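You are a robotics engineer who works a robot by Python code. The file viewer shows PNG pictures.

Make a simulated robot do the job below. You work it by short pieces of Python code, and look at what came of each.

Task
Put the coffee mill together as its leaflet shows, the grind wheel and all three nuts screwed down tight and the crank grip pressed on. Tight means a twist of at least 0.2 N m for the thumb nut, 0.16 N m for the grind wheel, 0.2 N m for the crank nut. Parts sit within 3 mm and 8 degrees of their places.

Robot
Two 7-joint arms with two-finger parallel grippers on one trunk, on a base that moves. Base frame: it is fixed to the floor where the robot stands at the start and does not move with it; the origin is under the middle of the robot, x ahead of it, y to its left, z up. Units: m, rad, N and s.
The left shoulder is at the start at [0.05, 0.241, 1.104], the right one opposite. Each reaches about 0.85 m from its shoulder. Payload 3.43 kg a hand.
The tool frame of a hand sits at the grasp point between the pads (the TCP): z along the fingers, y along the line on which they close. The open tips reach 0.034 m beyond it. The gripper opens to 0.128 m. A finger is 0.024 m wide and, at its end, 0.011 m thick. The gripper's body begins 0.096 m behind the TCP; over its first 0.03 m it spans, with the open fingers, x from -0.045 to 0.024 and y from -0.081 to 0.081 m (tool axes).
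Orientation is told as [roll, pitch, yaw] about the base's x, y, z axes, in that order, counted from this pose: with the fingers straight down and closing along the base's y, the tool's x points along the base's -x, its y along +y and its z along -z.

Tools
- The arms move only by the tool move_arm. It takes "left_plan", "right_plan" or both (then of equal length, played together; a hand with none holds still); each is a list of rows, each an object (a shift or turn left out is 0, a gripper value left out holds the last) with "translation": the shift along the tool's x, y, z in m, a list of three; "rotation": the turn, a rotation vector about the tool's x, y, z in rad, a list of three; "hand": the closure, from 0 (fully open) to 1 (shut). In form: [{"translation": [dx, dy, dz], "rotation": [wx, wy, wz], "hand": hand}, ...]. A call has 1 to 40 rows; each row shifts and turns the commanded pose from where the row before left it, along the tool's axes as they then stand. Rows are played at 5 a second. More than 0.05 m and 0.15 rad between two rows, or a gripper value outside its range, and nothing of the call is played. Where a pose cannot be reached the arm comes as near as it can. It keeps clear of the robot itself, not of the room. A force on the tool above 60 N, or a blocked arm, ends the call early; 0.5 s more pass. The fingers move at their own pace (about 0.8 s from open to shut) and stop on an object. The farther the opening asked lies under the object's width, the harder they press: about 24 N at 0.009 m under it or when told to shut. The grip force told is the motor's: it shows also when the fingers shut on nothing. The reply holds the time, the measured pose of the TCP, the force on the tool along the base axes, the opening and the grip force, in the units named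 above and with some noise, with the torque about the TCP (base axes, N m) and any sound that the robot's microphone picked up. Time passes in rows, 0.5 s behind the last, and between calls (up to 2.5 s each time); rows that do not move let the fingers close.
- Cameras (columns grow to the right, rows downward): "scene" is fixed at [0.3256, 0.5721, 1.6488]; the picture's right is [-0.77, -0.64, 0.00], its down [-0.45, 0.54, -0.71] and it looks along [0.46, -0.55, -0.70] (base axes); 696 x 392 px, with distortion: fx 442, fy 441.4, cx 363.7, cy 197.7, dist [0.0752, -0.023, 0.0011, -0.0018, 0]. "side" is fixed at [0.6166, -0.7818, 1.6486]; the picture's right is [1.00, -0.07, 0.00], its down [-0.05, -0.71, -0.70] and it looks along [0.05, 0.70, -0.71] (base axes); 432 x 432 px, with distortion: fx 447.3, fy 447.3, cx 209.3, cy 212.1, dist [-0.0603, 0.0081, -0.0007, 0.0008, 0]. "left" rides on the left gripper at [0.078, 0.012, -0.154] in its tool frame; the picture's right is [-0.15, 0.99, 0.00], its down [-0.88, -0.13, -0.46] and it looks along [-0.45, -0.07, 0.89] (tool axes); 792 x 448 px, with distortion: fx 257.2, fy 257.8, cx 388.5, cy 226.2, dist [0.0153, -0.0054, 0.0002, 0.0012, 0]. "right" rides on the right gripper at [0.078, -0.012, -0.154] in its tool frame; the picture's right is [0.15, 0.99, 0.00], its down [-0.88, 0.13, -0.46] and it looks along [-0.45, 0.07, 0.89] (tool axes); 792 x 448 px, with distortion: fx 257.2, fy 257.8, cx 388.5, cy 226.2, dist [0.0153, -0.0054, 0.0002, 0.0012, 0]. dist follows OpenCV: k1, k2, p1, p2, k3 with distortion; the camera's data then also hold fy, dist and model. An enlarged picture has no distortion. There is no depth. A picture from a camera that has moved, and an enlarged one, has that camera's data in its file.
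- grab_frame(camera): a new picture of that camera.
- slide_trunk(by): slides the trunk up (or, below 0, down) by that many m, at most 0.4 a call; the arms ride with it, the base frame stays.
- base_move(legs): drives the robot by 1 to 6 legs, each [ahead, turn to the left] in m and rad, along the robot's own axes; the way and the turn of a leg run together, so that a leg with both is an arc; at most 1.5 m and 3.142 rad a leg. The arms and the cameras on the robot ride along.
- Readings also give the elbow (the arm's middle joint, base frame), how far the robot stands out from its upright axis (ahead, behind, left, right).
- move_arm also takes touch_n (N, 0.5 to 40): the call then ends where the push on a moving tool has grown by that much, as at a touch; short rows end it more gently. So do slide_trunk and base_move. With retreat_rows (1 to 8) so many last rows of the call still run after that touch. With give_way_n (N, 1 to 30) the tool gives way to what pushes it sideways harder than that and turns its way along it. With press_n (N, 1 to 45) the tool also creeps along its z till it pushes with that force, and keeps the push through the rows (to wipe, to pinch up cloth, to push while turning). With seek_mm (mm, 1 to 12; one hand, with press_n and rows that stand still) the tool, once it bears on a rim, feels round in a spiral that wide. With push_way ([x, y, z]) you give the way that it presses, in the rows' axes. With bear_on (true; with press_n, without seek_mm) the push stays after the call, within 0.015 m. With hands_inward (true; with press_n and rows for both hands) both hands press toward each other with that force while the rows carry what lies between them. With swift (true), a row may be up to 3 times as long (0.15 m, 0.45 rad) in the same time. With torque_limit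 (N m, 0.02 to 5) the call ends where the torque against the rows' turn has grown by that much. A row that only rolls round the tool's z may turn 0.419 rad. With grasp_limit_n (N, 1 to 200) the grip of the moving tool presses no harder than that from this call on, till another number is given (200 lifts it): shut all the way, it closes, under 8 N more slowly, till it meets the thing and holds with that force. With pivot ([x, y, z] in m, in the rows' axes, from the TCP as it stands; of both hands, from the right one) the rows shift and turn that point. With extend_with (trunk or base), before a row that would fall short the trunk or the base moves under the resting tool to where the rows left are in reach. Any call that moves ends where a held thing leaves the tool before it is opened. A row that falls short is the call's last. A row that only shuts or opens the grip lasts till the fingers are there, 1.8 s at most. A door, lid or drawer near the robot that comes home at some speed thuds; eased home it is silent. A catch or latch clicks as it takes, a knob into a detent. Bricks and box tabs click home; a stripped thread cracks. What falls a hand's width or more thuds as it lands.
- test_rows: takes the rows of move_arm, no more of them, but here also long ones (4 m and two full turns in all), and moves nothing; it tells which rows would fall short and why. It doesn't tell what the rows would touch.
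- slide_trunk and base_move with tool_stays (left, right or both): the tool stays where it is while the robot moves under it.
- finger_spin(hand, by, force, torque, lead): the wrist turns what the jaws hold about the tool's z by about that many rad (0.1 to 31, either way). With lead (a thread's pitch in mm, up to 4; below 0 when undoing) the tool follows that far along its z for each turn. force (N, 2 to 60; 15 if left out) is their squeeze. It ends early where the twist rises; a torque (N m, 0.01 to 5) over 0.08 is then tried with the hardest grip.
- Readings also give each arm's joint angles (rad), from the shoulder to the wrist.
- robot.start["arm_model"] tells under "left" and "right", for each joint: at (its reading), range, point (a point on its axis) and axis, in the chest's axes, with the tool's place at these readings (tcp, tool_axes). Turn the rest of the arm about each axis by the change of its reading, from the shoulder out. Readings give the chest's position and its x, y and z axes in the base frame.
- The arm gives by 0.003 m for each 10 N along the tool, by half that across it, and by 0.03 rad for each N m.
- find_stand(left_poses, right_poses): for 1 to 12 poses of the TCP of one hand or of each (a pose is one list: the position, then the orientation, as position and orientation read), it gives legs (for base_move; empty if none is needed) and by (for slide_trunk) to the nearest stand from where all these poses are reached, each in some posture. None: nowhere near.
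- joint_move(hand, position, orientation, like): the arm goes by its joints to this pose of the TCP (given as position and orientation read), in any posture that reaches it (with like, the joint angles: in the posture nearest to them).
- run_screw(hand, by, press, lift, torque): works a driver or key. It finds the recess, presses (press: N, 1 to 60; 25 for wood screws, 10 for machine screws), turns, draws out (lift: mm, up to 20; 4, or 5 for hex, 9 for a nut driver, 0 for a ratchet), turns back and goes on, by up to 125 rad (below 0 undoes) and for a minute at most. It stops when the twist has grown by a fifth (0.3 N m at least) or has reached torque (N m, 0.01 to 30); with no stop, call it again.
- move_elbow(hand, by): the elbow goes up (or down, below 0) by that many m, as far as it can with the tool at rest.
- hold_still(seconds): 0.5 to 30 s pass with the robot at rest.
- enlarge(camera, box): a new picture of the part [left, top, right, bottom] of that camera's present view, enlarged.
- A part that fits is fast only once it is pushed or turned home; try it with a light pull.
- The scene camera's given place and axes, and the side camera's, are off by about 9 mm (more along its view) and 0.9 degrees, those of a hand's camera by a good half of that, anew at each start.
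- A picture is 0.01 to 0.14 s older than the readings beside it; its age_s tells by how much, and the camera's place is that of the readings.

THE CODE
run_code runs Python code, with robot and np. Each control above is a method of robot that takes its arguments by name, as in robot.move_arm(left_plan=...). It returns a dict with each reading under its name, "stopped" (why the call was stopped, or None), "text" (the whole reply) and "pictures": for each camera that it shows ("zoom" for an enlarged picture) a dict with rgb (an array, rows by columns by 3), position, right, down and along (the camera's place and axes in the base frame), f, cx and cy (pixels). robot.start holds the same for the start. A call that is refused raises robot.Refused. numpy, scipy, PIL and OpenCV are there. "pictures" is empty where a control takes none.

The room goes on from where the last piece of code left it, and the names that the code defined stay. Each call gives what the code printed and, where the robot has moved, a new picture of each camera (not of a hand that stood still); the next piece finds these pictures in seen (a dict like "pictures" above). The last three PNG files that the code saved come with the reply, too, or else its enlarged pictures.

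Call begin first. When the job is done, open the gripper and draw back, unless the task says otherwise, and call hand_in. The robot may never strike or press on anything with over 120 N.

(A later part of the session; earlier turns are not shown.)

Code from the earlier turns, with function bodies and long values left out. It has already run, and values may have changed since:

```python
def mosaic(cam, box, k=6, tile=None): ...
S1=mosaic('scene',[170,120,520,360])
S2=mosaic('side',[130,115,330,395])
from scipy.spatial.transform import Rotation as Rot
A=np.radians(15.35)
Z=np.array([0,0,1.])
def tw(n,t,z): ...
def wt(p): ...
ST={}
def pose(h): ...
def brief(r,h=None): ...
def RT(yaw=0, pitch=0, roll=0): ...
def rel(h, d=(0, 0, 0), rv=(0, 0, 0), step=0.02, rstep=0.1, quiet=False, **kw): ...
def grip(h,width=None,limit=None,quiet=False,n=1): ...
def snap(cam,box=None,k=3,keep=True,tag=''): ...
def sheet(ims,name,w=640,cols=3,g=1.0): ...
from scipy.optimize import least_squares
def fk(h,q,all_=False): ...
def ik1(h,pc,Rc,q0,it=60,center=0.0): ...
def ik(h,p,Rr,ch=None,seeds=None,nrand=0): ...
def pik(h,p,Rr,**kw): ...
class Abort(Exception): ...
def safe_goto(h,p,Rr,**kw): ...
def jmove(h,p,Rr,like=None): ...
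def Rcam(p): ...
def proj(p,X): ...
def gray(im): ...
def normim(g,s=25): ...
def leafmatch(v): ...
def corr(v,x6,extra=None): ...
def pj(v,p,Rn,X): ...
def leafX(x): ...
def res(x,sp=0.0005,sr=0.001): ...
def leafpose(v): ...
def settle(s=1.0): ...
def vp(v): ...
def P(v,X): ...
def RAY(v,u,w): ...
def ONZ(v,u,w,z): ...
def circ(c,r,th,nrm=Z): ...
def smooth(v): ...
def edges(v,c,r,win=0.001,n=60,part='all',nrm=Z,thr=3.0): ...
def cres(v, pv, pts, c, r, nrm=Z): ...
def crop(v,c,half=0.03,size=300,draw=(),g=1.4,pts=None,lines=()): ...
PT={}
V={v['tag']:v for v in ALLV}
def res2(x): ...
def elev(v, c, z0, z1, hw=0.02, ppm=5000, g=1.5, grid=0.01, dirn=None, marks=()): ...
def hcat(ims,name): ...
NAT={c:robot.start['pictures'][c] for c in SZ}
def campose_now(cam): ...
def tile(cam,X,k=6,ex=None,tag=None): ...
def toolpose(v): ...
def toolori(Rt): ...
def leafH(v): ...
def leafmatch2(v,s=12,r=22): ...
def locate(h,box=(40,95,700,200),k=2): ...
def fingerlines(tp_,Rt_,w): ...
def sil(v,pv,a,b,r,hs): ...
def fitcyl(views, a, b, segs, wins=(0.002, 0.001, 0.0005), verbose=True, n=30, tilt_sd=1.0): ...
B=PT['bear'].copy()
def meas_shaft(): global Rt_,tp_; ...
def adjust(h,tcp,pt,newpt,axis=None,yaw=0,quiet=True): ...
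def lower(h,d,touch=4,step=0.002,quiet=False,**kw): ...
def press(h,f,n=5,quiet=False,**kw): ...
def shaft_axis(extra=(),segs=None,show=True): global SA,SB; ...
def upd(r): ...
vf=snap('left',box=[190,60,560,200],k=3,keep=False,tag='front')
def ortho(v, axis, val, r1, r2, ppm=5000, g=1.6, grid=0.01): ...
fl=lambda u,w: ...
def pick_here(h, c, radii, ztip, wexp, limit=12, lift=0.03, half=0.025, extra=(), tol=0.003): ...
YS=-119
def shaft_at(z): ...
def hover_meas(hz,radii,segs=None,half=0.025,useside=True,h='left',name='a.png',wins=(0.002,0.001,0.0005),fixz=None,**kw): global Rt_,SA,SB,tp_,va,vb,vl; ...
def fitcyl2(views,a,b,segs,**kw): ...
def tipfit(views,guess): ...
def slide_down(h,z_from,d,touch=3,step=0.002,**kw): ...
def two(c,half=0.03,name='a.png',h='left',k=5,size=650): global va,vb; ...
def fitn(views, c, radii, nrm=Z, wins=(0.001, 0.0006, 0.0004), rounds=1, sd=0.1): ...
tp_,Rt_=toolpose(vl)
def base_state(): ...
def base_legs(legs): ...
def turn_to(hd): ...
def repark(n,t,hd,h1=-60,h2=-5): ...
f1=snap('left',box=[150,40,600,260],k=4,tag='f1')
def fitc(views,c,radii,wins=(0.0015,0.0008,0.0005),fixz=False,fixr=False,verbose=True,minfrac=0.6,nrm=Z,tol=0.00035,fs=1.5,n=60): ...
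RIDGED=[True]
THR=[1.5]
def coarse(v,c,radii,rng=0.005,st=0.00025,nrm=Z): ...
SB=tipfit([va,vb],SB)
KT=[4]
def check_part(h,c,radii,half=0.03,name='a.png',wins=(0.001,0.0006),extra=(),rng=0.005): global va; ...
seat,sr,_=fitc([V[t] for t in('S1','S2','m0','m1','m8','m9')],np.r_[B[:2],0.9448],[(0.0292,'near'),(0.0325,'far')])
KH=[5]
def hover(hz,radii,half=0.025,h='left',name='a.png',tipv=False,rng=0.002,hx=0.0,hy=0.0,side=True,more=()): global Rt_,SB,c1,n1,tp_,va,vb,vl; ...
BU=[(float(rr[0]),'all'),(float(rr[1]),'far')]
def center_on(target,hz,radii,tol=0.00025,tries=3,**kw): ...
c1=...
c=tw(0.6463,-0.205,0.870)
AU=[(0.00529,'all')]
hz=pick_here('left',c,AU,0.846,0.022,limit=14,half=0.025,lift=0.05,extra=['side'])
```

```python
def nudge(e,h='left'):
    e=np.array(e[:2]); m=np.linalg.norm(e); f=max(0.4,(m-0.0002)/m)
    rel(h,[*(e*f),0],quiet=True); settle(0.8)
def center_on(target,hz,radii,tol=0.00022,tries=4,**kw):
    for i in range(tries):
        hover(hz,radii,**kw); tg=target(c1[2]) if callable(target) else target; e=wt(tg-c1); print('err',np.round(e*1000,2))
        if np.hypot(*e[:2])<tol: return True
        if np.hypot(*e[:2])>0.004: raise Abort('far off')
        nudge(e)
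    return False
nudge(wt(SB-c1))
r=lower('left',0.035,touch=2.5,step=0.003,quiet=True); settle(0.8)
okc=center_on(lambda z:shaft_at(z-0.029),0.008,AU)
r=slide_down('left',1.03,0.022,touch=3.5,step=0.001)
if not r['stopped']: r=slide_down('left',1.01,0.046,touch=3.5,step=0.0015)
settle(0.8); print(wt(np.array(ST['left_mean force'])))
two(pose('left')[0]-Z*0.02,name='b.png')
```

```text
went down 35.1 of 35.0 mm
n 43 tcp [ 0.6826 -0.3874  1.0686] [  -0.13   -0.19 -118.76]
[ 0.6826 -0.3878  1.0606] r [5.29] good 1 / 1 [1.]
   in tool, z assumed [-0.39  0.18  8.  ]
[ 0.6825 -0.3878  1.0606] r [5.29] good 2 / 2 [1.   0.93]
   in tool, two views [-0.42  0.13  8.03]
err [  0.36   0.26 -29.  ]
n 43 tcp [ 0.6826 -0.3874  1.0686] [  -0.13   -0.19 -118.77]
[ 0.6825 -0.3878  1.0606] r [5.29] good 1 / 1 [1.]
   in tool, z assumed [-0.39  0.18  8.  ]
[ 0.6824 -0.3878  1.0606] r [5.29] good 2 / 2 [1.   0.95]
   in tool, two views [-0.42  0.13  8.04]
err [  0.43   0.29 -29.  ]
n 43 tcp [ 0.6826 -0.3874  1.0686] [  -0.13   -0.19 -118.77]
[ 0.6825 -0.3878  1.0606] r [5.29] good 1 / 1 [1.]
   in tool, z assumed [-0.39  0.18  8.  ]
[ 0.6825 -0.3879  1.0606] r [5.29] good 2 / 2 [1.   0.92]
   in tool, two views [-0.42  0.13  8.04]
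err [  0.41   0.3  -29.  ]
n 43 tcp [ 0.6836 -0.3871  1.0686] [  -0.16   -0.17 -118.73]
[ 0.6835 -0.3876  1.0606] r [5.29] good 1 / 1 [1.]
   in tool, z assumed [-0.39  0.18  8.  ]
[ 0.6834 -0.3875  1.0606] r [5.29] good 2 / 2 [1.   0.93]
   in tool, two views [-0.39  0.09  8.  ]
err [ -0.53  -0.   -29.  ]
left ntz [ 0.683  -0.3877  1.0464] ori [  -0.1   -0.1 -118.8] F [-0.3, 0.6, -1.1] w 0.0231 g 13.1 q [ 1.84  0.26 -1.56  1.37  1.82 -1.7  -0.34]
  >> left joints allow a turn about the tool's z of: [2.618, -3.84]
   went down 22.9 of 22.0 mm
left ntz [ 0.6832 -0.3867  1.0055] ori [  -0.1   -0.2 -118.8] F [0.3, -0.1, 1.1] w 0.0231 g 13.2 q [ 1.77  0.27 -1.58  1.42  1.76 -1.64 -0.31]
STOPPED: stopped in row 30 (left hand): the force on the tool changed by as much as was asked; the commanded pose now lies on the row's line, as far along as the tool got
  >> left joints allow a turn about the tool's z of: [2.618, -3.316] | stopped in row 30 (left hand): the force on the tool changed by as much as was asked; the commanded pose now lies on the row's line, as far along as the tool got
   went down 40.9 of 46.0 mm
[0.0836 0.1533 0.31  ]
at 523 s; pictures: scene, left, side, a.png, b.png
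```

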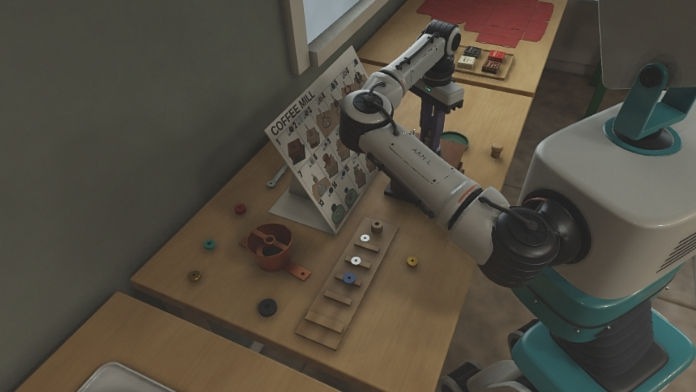

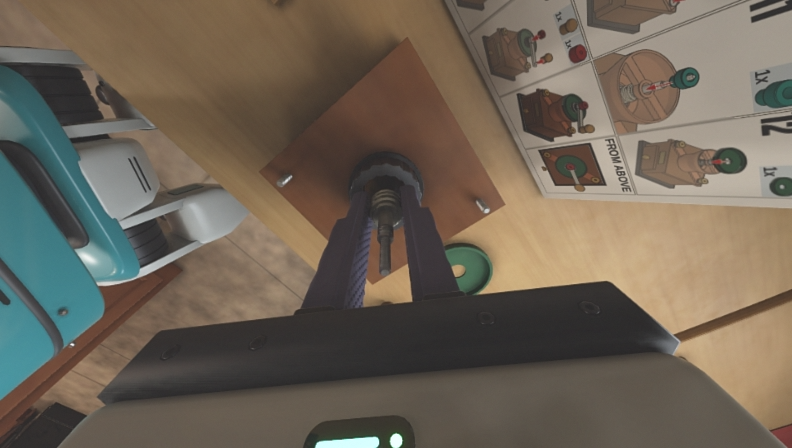

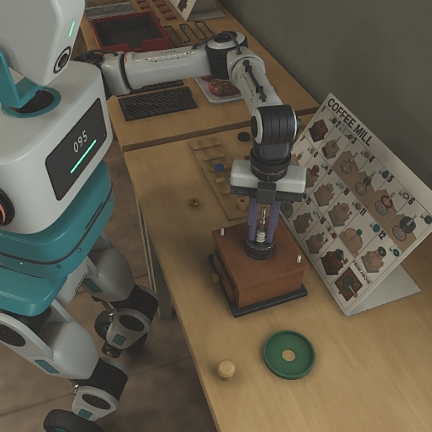

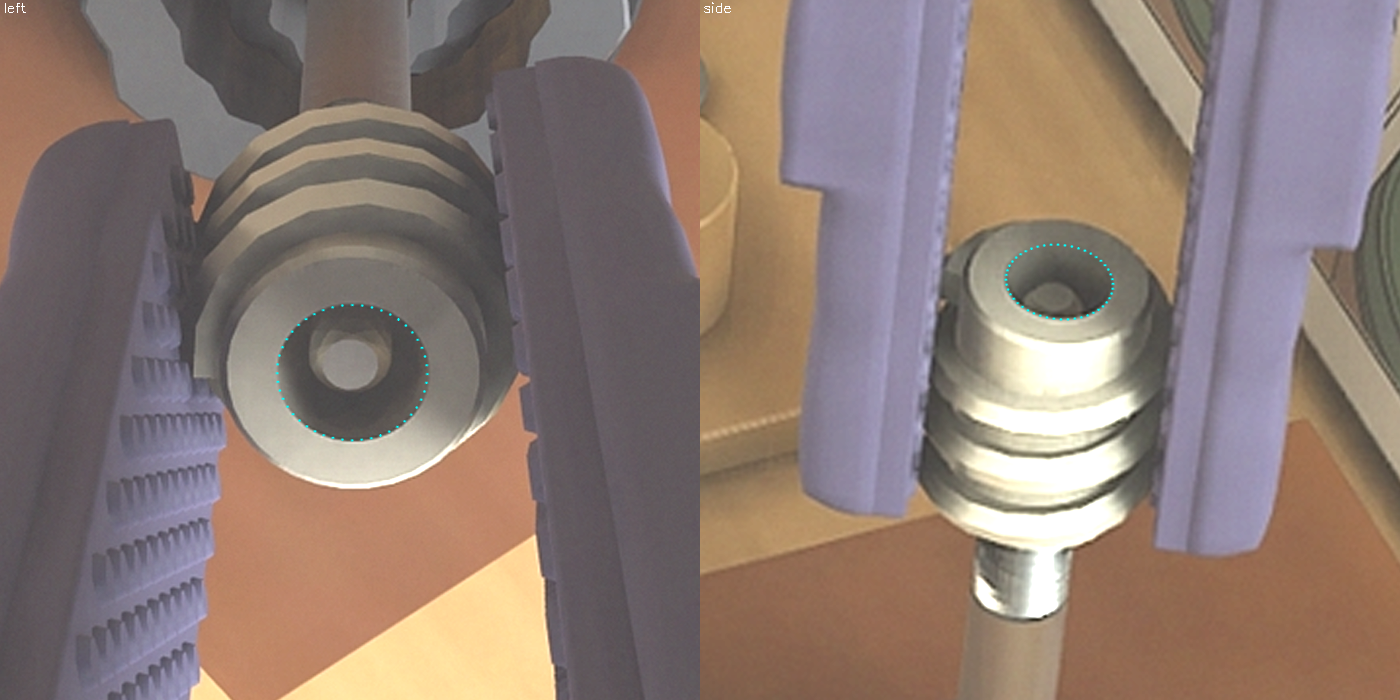

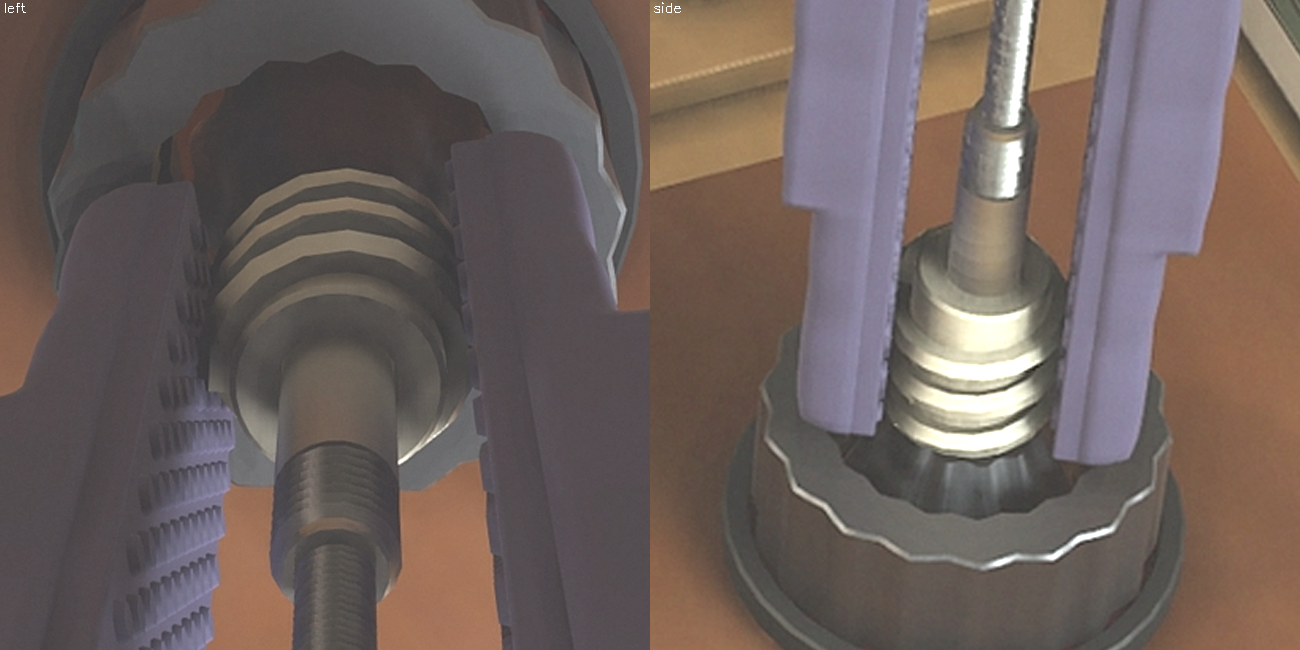

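```python
def nudge(e,h='left',up=0.0013):
    p,Rc=pose(h); d=tw(e[0],e[1],up)
    upd(robot.move_arm(**{h+'_plan':[{'translation':(Rc.T@d).tolist()},{},{'translation':(Rc.T@(-Z*up)).tolist()},{},{}]})); settle(0.5)
press('left',3,n=4,quiet=True)
grip('left',0.034,n=3,quiet=True); rel('left',(0,0,0.10),step=0.015,quiet=True); settle(0.8)
vl=locate('left'); va=tile('left',np.r_[B[:2],0.99],6,vl['ex']); vb=tile('side',np.r_[B[:2],0.99],6)
c1,_,_=fitc([va,vb],np.r_[B[:2],0.9975],[(0.00529,'near')],fixr=True)
hv=[S1,f1,V['m5'],V['l0'],V['r5']]
hub,hr,_=fitc([S1,S2,f1,V['m5'],V['l10']],PT['hub'],[(0.0074,'all')])
rim,rr_,_=fitc([S1,S2,f1,V['m5'],V['l10']],hub,[(0.0445,'near'),(0.047,'far')],wins=(0.002,0.001,0.0005))
STUD={}
for k in('studA','studB'):
    STUD[k],_,_=fitc([S1,S2]+[V[t] for t in('m0','m1','m8','m9','l3','l4','l5','l6')],PT[k]+Z*0.001,[(0.00195,'all')],wins=(0.001,0.0006,0.0004),minfrac=0.4,tol=0.0002)
hcat([elev(u,hub,0.825,0.935,hw=0.06,ppm=5000,g=1.8) for u in(vf,S1,f1)],'a.png')
```

```text
[ 0.6831 -0.3876  0.9976] r [5.29] good 2 / 2 [1.   0.88]
[ 0.9163 -0.0089  0.9088] r [8.1208] good 4 / 5 [1.   0.98 0.27 0.98 1.  ]
[ 0.9163 -0.0089  0.9088] r [46.9478 46.9562] good 7 / 10 
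[ 0.6232 -0.3275  0.9621] r [2.2533] good 6 / 10 
[ 0.7431 -0.4473  0.9619] r [1.9889] good 9 / 10
at 528 s; pictures: scene, left, side, a.png
```

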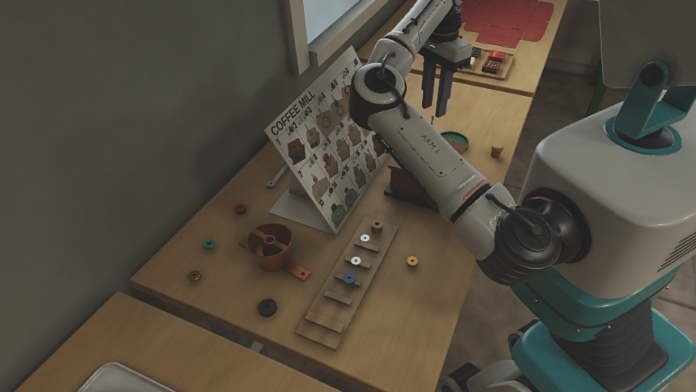

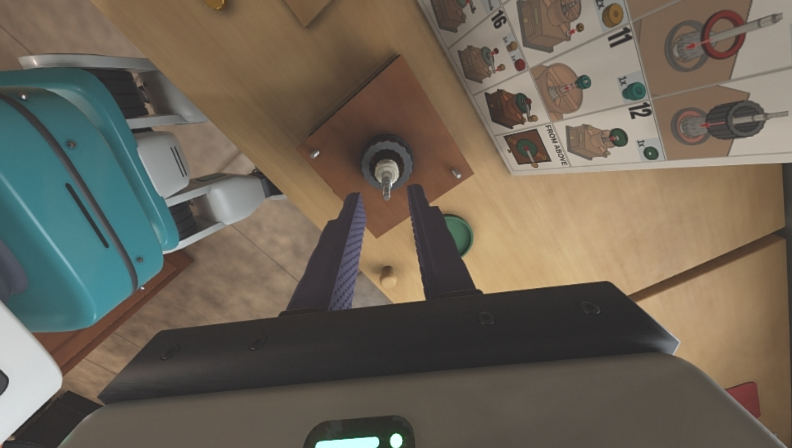

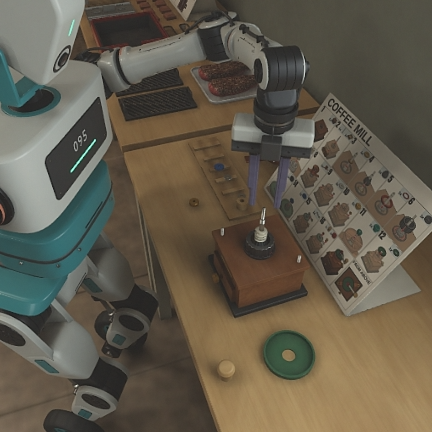

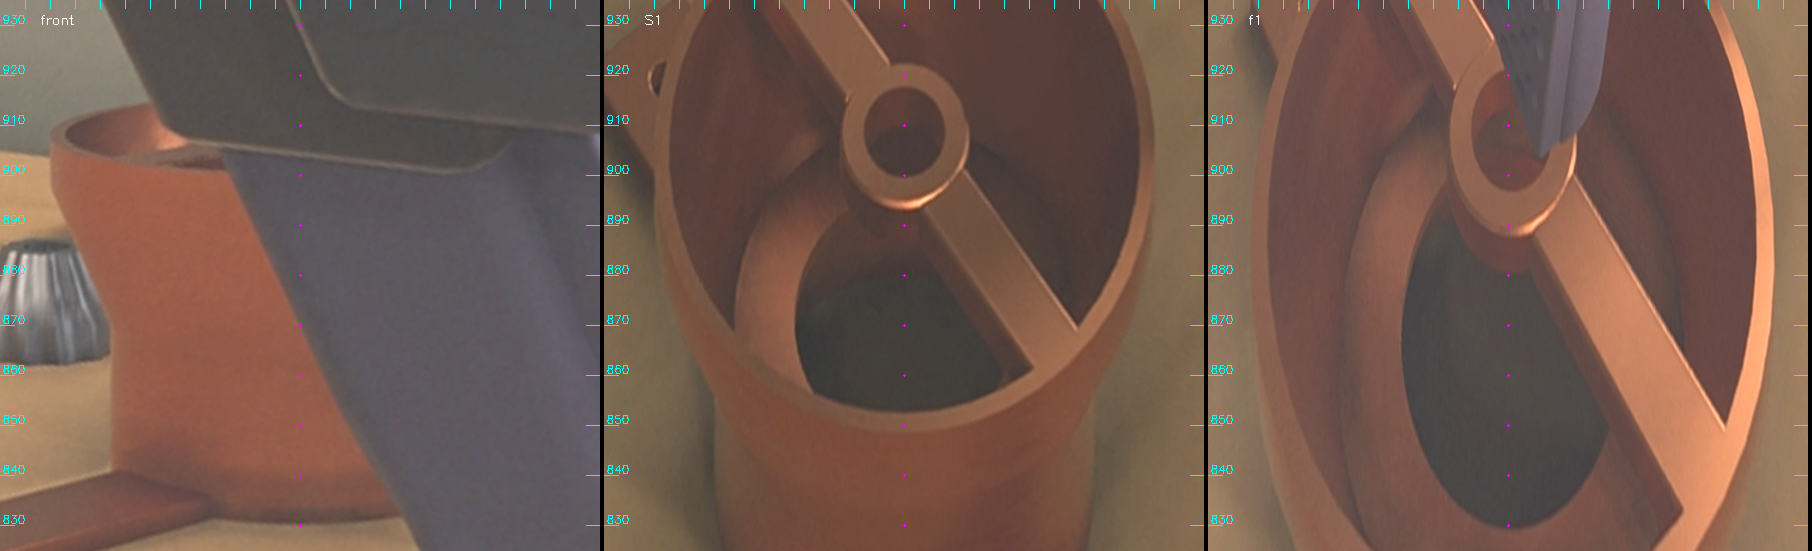

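```python
d_=wt(hub-PT['strap']); hy=np.degrees(np.arctan2(d_[1],d_[0])); print(hy,np.hypot(*d_[:2]))
HO=[(0.00812,'all'),(0.04695,'near')]; KT[0]=2.5
c=hub.copy()
safe_goto('left',np.r_[c[:2],0.965],RT(hy),via=[(tw(0.72,-0.15,1.10),RT(-60)),(tw(0.88,0.0,1.03),RT(hy))],hand=0.0); settle(0.8)
hz=pick_here('left',c,HO,0.886,0.100,limit=24,half=0.1,lift=0.04,extra=[]); print(hz)
```

```text
-8.950933089667554 0.08513891071109812
left ntz [ 0.9178 -0.012   0.9635] ori [ 0.2 -0.1 -9. ] F [-0.4, -0.1, 0.0] w 0.1279 g 0.0 q [ 1.75  1.24 -1.68  1.46  1.62 -1.64  0.67]
  >> left joints allow a turn about the tool's z of: [3.665, -2.269]
!! off by [ 0.0015 -0.003  -0.0015]
[ 0.9163 -0.0081  0.9088] r [ 8.12 46.95] good 2 / 2 [0.92 0.88]
   part in tool (mm) [ 1.47  1.85 55.37]
[ 0.9157 -0.0077  0.9088] r [ 8.12 46.95] good 2 / 2 [0.95 0.82]
   part in tool (mm) [ 0.51 -0.44  9.99]
left ntz [ 0.9164 -0.0084  0.9191] ori [ 0.2 -0.2 -9. ] F [0.06, -0.13, 0.07] w 0.1 g 23.9 q [ 1.67  1.25 -1.73  1.47  1.61 -1.51  0.67]
  >> left joints allow a turn about the tool's z of: [3.665, -2.269]
left ntz [ 0.9163 -0.0083  0.9588] ori [ 0.2 -0.2 -9. ] F [-0.08, -0.16, -2.39] w 0.1 g 24.2 q [ 1.73  1.25 -1.68  1.47  1.61 -1.62  0.67]
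[ 0.9159 -0.0092  0.9488] r [ 8.12 46.95] good 2 / 2 [0.65 0.82]
   part in tool (mm) [0.71 0.15 9.48]
0.009994906892560074
at 544 s; pictures: scene, left, side, a.png
```

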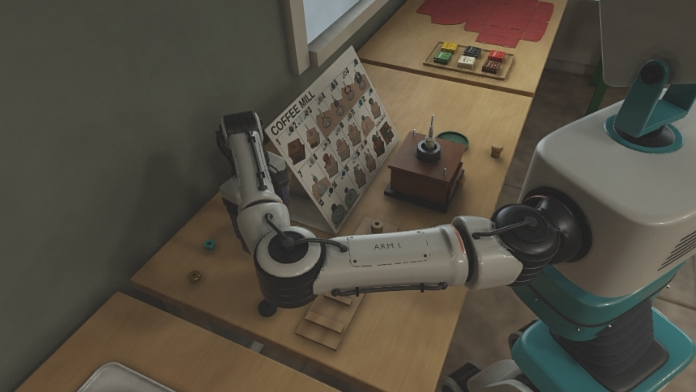

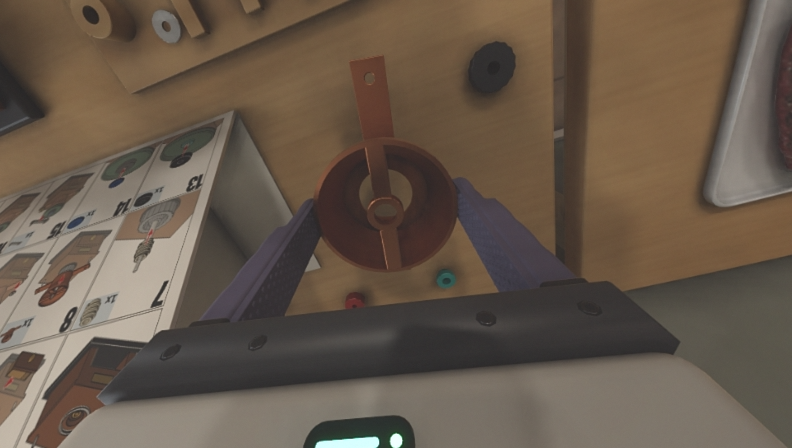

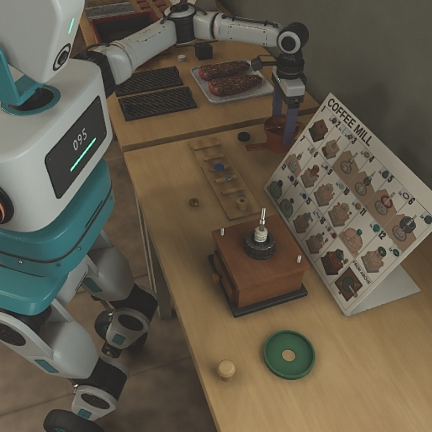

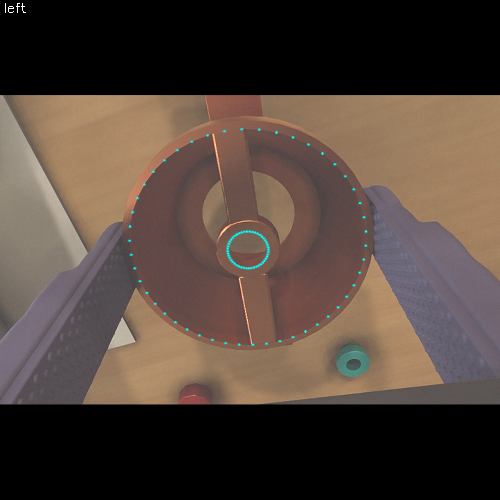

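```python
def fitrigid(views,c,Rb,feats,wins=(0.0015,0.001,0.0005),verbose=True,sd=0.05,fs=1.5):
    # feats: (local centre, r, part, tags or None); local axes Rb
    c=np.array(c,float);Rb=Rb.copy()
    for w in wins:
        E=[]
        for v in views:
            for k,(lc_,r,part,tags) in enumerate(feats):
                if tags and v['tag'] not in tags: continue
                e=edges(v,c+Rb@lc_,r,w,part=part,nrm=Rb[:,2],thr=THR[0])
                if len(e)>8: E.append((v,vp(v),k,e,np.linalg.norm(c-vp(v)[0])/v['f']))
        def rs(x):
            Rn=Rot.from_rotvec(x[3:]).as_matrix()@Rb
            return [cres(v,pv,e,c+x[:3]+Rn@feats[k][0],feats[k][1],Rn[:,2])*s*1e4 for v,pv,k,e,s in E]
        s_=least_squares(lambda x:np.concatenate(rs(x)+[x[:3]*2e2,x[3:]/sd]),np.zeros(6),loss='cauchy',f_scale=fs,x_scale=[1e-3]*3+[.02]*3)
        inl=[(E[i][0]['tag'],E[i][2],int((np.abs(o)<3).sum())) for i,o in enumerate(rs(s_.x))]
        c=c+s_.x[:3];Rb=Rot.from_rotvec(s_.x[3:]).as_matrix()@Rb
    ex_=wt(Rb[:,0])
    if verbose: print('   centre',wt(c),'yaw %.2f'%np.degrees(np.arctan2(ex_[1],ex_[0])),'tilt',np.round(np.degrees(wt(Rb[:,2])[:2]),2),inl)
    return c,Rb
def Rz_(deg): return Rot.from_euler('z',A+np.radians(deg)).as_matrix()
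HF=[(np.zeros(3),0.00812,'all',None),(np.zeros(3),0.04695,'near',None),(np.array([-0.08485,0,-0.063]),0.00375,'all',None),(np.array([0.08485,0,-0.063]),0.00375,'all',['side'])]
def meas_hopper():
    global tp_,Rt_,va,vb,vl,hc,hR
    vl=locate('left'); tp_,Rt_=toolpose(vl); print('n',vl['n'],'tcp',wt(tp_),toolori(Rt_))
    hc=tp_+Rt_@HT[0]; hR=Rt_@HT[1]
    va=snap('left',box=[290,50,480,200],k=4,keep=False,tag='left'); va['ex']=vl['ex']
    q=P(dict(NAT['side'],cam='side'),hc-Z*0.04)[0]; vb=mosaic('side',[int(q[0])-62,int(q[1])-45,int(q[0])+50,int(q[1])+10],6); vb['cam']='side';vb['tag']='side'
    hc,hR=fitrigid([va,vb],hc,hR,HF); HT[0]=Rt_.T@(hc-tp_);HT[1]=Rt_.T@hR
    dr=[(hc+hR@f[0],f[1],hR[:,2]) for f in HF]+[(STUD[k],0.002) for k in STUD]
    sheet([crop(va,hc+hR@[-0.03,0,-0.02],0.08,800,draw=dr),crop(vb,hc-Z*0.04,0.11,800,draw=dr,g=1.8)],'a.png',w=800)
    for k,f in (('studA',HF[2]),('studB',HF[3])): print('  ',k,'err',np.round(wt(STUD[k]-(hc+hR@f[0]))*1000,2))
HT=[np.array([0.0005,0.0001,0.010]),np.diag([-1.,1,-1])]
safe_goto('left',np.r_[B[:2],1.15],RT(-45),via=[(tw(0.88,0.0,1.03),RT(hy)),(tw(0.76,0.0,1.10),RT(hy)),(tw(0.70,-0.17,1.155),RT(-30))],step=0.02,rstep=0.06); settle(1.2)
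meas_hopper()
```

```text
left ntz [ 0.6846 -0.3879  1.1524] ori [ -0.1   0.1 -44.9] F [0.5, 0.1, -1.9] w 0.1 g 23.8 q [ 2.09  0.18 -1.65  1.15  2.04 -1.79  0.83]
  >> left joints allow a turn about the tool's z of: [3.84, -2.443]
n 147 tcp [ 0.6847 -0.388   1.1523] [ -0.17   0.09 -44.77]
   centre [ 0.6844 -0.3874  1.1424] yaw -45.04 tilt [0.34 0.2 ] [('left', 0, 57), ('left', 1, 31), ('left', 2, 36), ('side', 0, 32), ('side', 1, 22), ('side', 2, 36), ('side', 3, 40)]
   studA err [  -0.91    0.12 -117.46]
   studB err [  -0.88    0.41 -117.36]
at 555 s; pictures: scene, left, side, a.png
```

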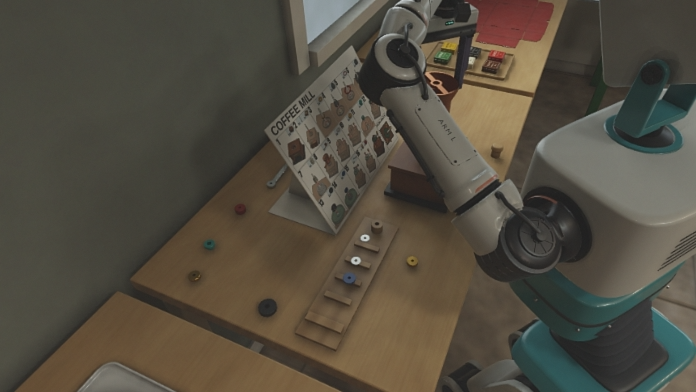

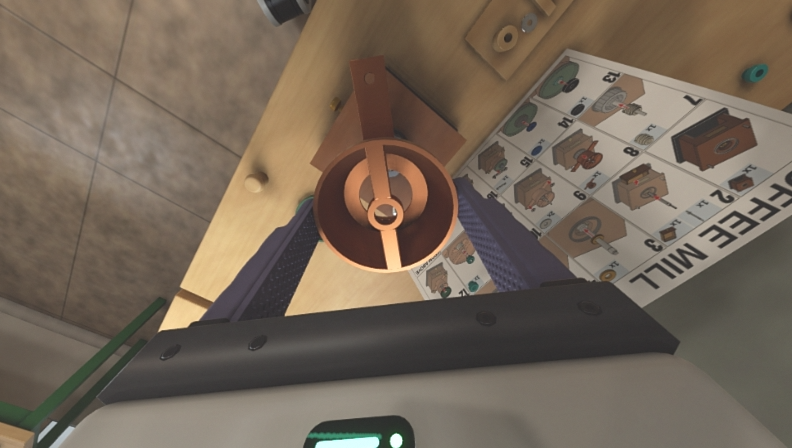

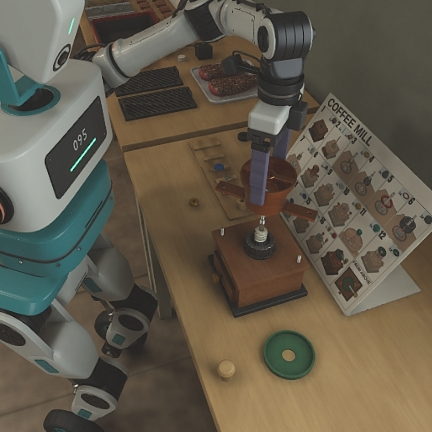

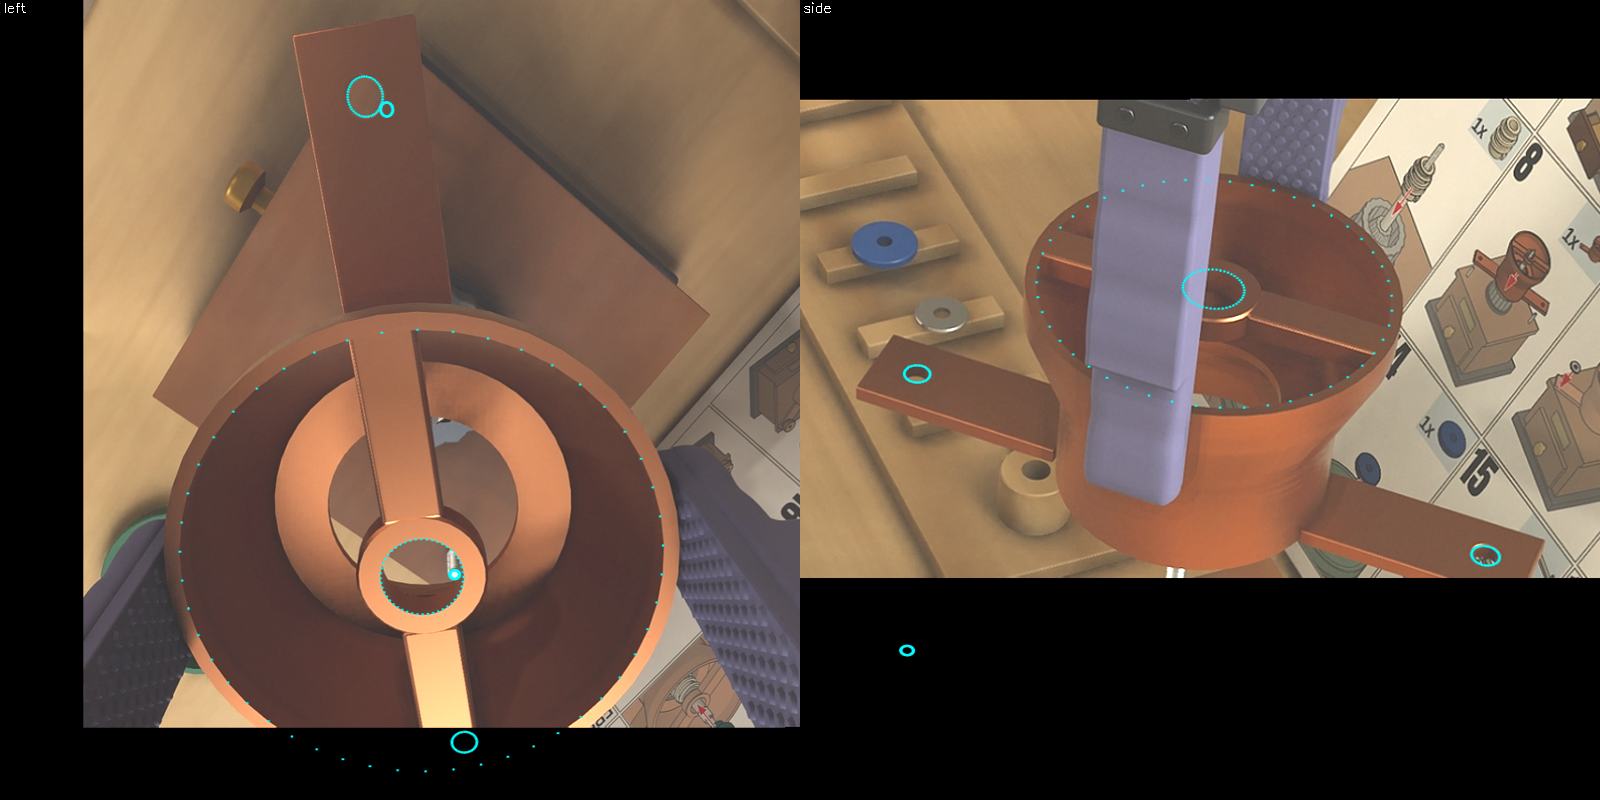

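```python
MC=(STUD['studA']+STUD['studB'])/2
adjust('left',tp_,hc,np.r_[MC[:2],hc[2]-0.002],hR[:,2]); settle(0.6)
lower('left',0.106,touch=3,step=0.004,quiet=False); settle(0.8)
meas_hopper()
```

```text
left ntz [ 0.684  -0.3881  1.0435] ori [  0.3  -0.1 -44.7] F [0.0, -0.5, -2.6] w 0.1 g 24.2 q [ 1.95  0.25 -1.74  1.38  1.94 -1.58  0.93]
  >> left joints allow a turn about the tool's z of: [3.84, -2.443]
   went down 106.8 of 106.0 mm
n 88 tcp [ 0.6839 -0.3884  1.0444] [  0.33  -0.06 -44.75]
   centre [ 0.6836 -0.3877  1.0348] yaw -44.83 tilt [-0.03 -0.13] [('left', 0, 53), ('left', 1, 31), ('left', 2, 43), ('side', 0, 31), ('side', 1, 24), ('side', 2, 52), ('side', 3, 55)]
   studA err [-0.29  0.27 -9.83]
   studB err [-0.71  0.1  -9.8 ]
at 563 s; pictures: scene, left, side, a.png
```

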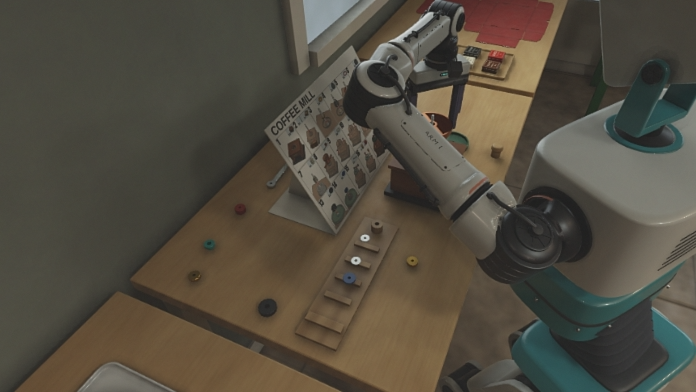

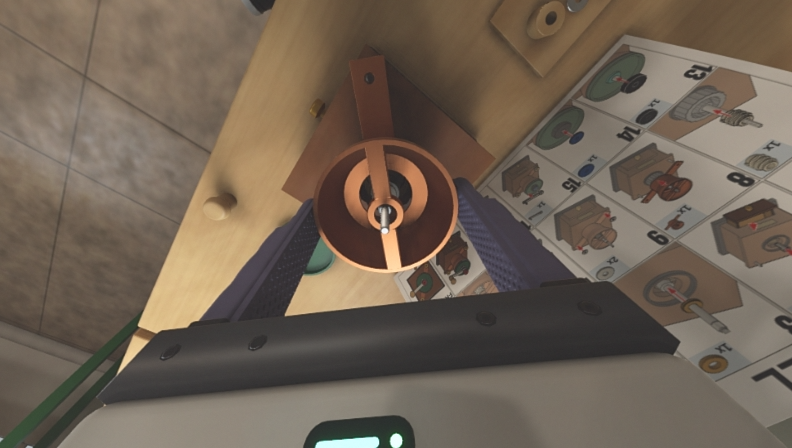

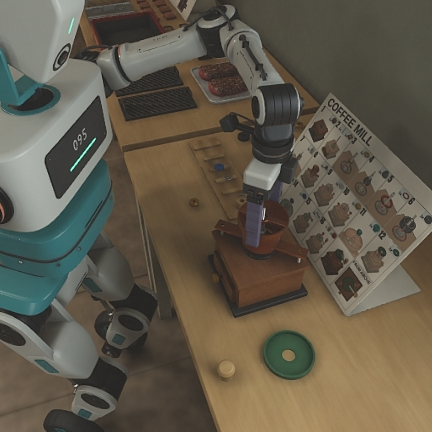

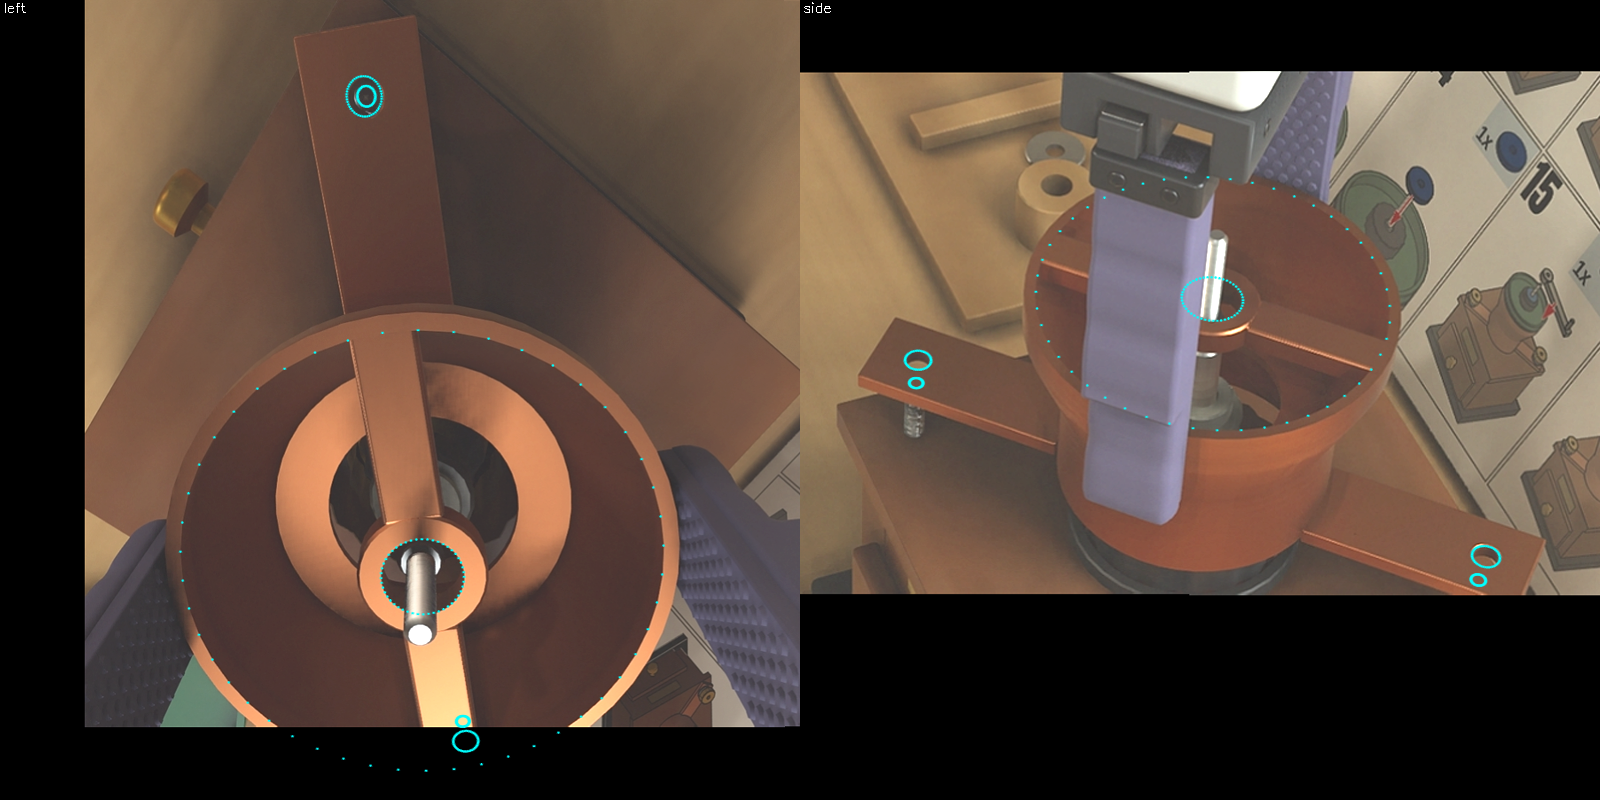

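```python
nudge([-0.0005,0.00018])
r=lower('left',0.031,touch=4,step=0.001); settle(0.8); print(wt(np.array(ST['left_mean force'])))
meas_hopper()
```

```text
left ntz [ 0.6833 -0.3876  1.019 ] ori [  0.1  -0.1 -44.7] F [0.2, 0.1, -2.4] w 0.1 g 23.8 q [ 1.92  0.26 -1.77  1.41  1.92 -1.52  0.94]
STOPPED: stopped in row 30 (left hand): the force on the tool changed by as much as was asked; the commanded pose now lies on the row's line, as far along as the tool got
  >> left joints allow a turn about the tool's z of: [3.84, -2.443] | stopped in row 30 (left hand): the force on the tool changed by as much as was asked; the commanded pose now lies on the row's line, as far along as the tool got
   went down 26.5 of 31.0 mm
[-0.0127 -0.235  -2.64  ]
n 74 tcp [ 0.6833 -0.3872  1.0184] [  0.12  -0.16 -44.74]
   centre [ 0.683  -0.3866  1.0087] yaw -44.73 tilt [0.1  0.13] [('left', 0, 50), ('left', 1, 31), ('left', 2, 42), ('side', 0, 29), ('side', 1, 24), ('side', 2, 18), ('side', 3, 32)]
   studA err [ 0.6  -0.49 16.41]
   studB err [-0.02 -0.86 16.16]
at 572 s; pictures: scene, left, side, a.png
```

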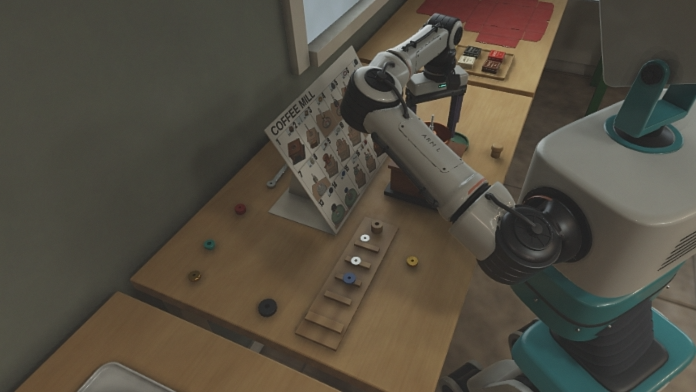

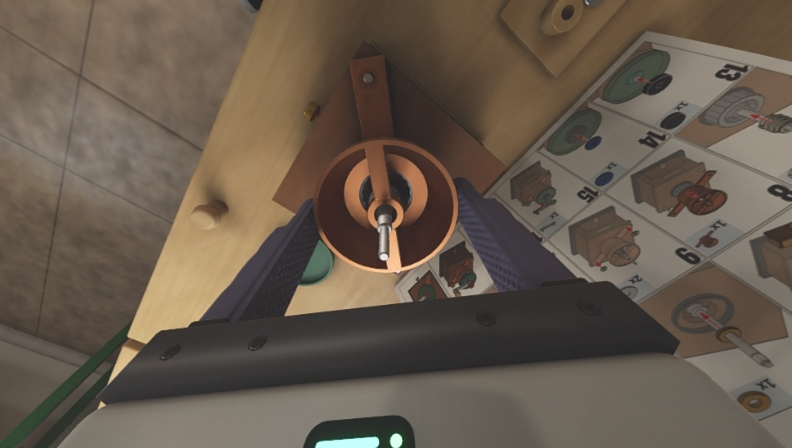

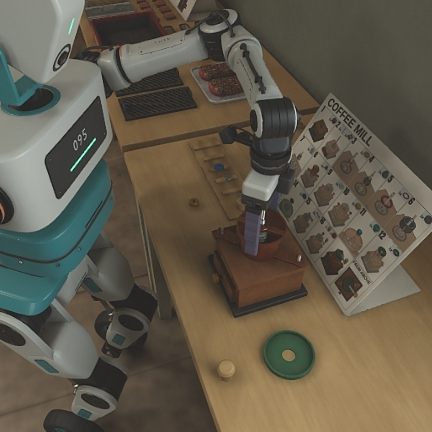

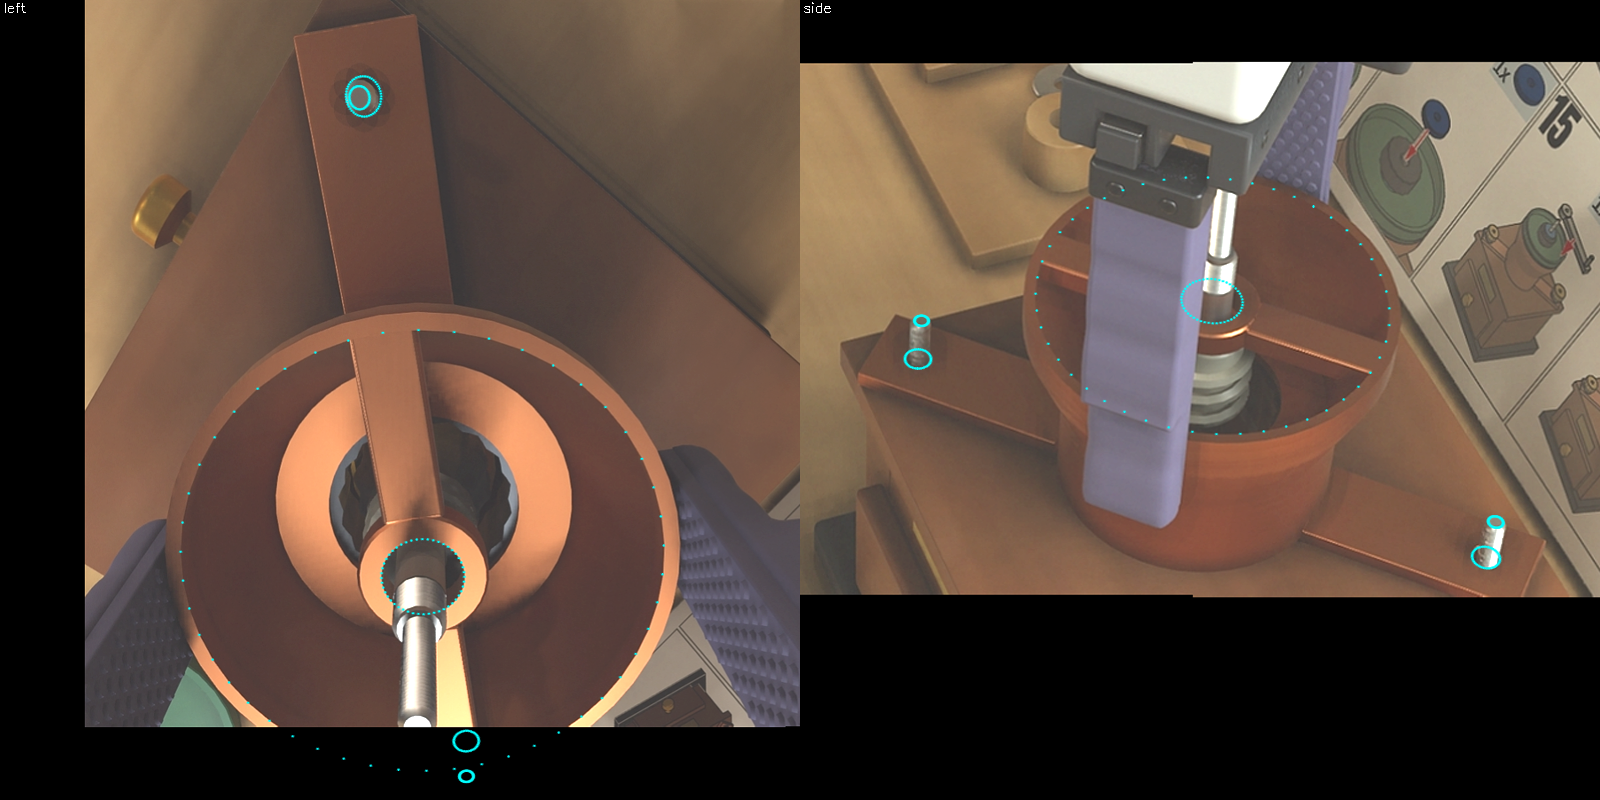

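```python
for i in range(3):
    RIDGED[0]=False; tipn=tipfit([tile('left',SB,6,vl['ex']),tile('side',SB,6)],SB)
    e=wt(shaft_at(hc[2])-hc); print('hub err',e*1000)
    if np.hypot(*e[:2])<0.0003: break
    p,Rc=pose('left'); yawe=np.radians(-45-np.degrees(np.arctan2(*wt(hR[:,0])[1::-1])))
    upd(robot.move_arm(left_plan=[{'translation':(Rc.T@tw(0,0,0.0015)).tolist()},{},{'translation':(Rc.T@tw(e[0],e[1],0.001)).tolist(),'rotation':(Rc.T@(Z*yawe)).tolist()},{},{'translation':(Rc.T@(-Z*0.0025)).tolist()},{},{}])); settle(0.6)
    meas_hopper()
brief(ST,'left')
```

```text
[ 0.6822 -0.3865  1.0608] r [1.95] good 1 / 1 [1.]
hub err [-0.0334 -0.8894  0.    ]
n 74 tcp [ 0.6833 -0.3886  1.0183] [  0.12  -0.14 -45.25]
   centre [ 0.683  -0.388   1.0087] yaw -44.90 tilt [ 0.3  -0.13] [('left', 0, 49), ('left', 1, 31), ('left', 2, 38), ('side', 0, 32), ('side', 1, 24), ('side', 2, 27), ('side', 3, 27)]
   studA err [ 0.6   0.46 15.92]
   studB err [ 0.35  0.46 16.63]
[ 0.6822 -0.3865  1.0607] r [1.95] good 1 / 1 [1.]
hub err [-0.0699  0.5314  0.    ]
n 75 tcp [ 0.6833 -0.3879  1.0185] [  0.11  -0.14 -45.25]
   centre [ 0.683  -0.3874  1.0088] yaw -44.82 tilt [0.25 0.09] [('left', 0, 53), ('left', 1, 31), ('left', 2, 38), ('side', 0, 29), ('side', 1, 23), ('side', 2, 19), ('side', 3, 23)]
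   studA err [ 0.59  0.14 16.12]
   studB err [ 0.16 -0.04 16.26]
[ 0.6822 -0.3864  1.0608] r [1.95] good 1 / 1 [1.]
hub err [-0.1142 -0.1202  0.    ]
left ntz [ 0.6831 -0.388   1.0188] ori [  0.1  -0.1 -45.3] F [0.02, -0.03, -2.5] w 0.1 g 24.0 q [ 1.92  0.26 -1.77  1.41  1.92 -1.52  0.93]
at 576 s; pictures: scene, side, a.png
```

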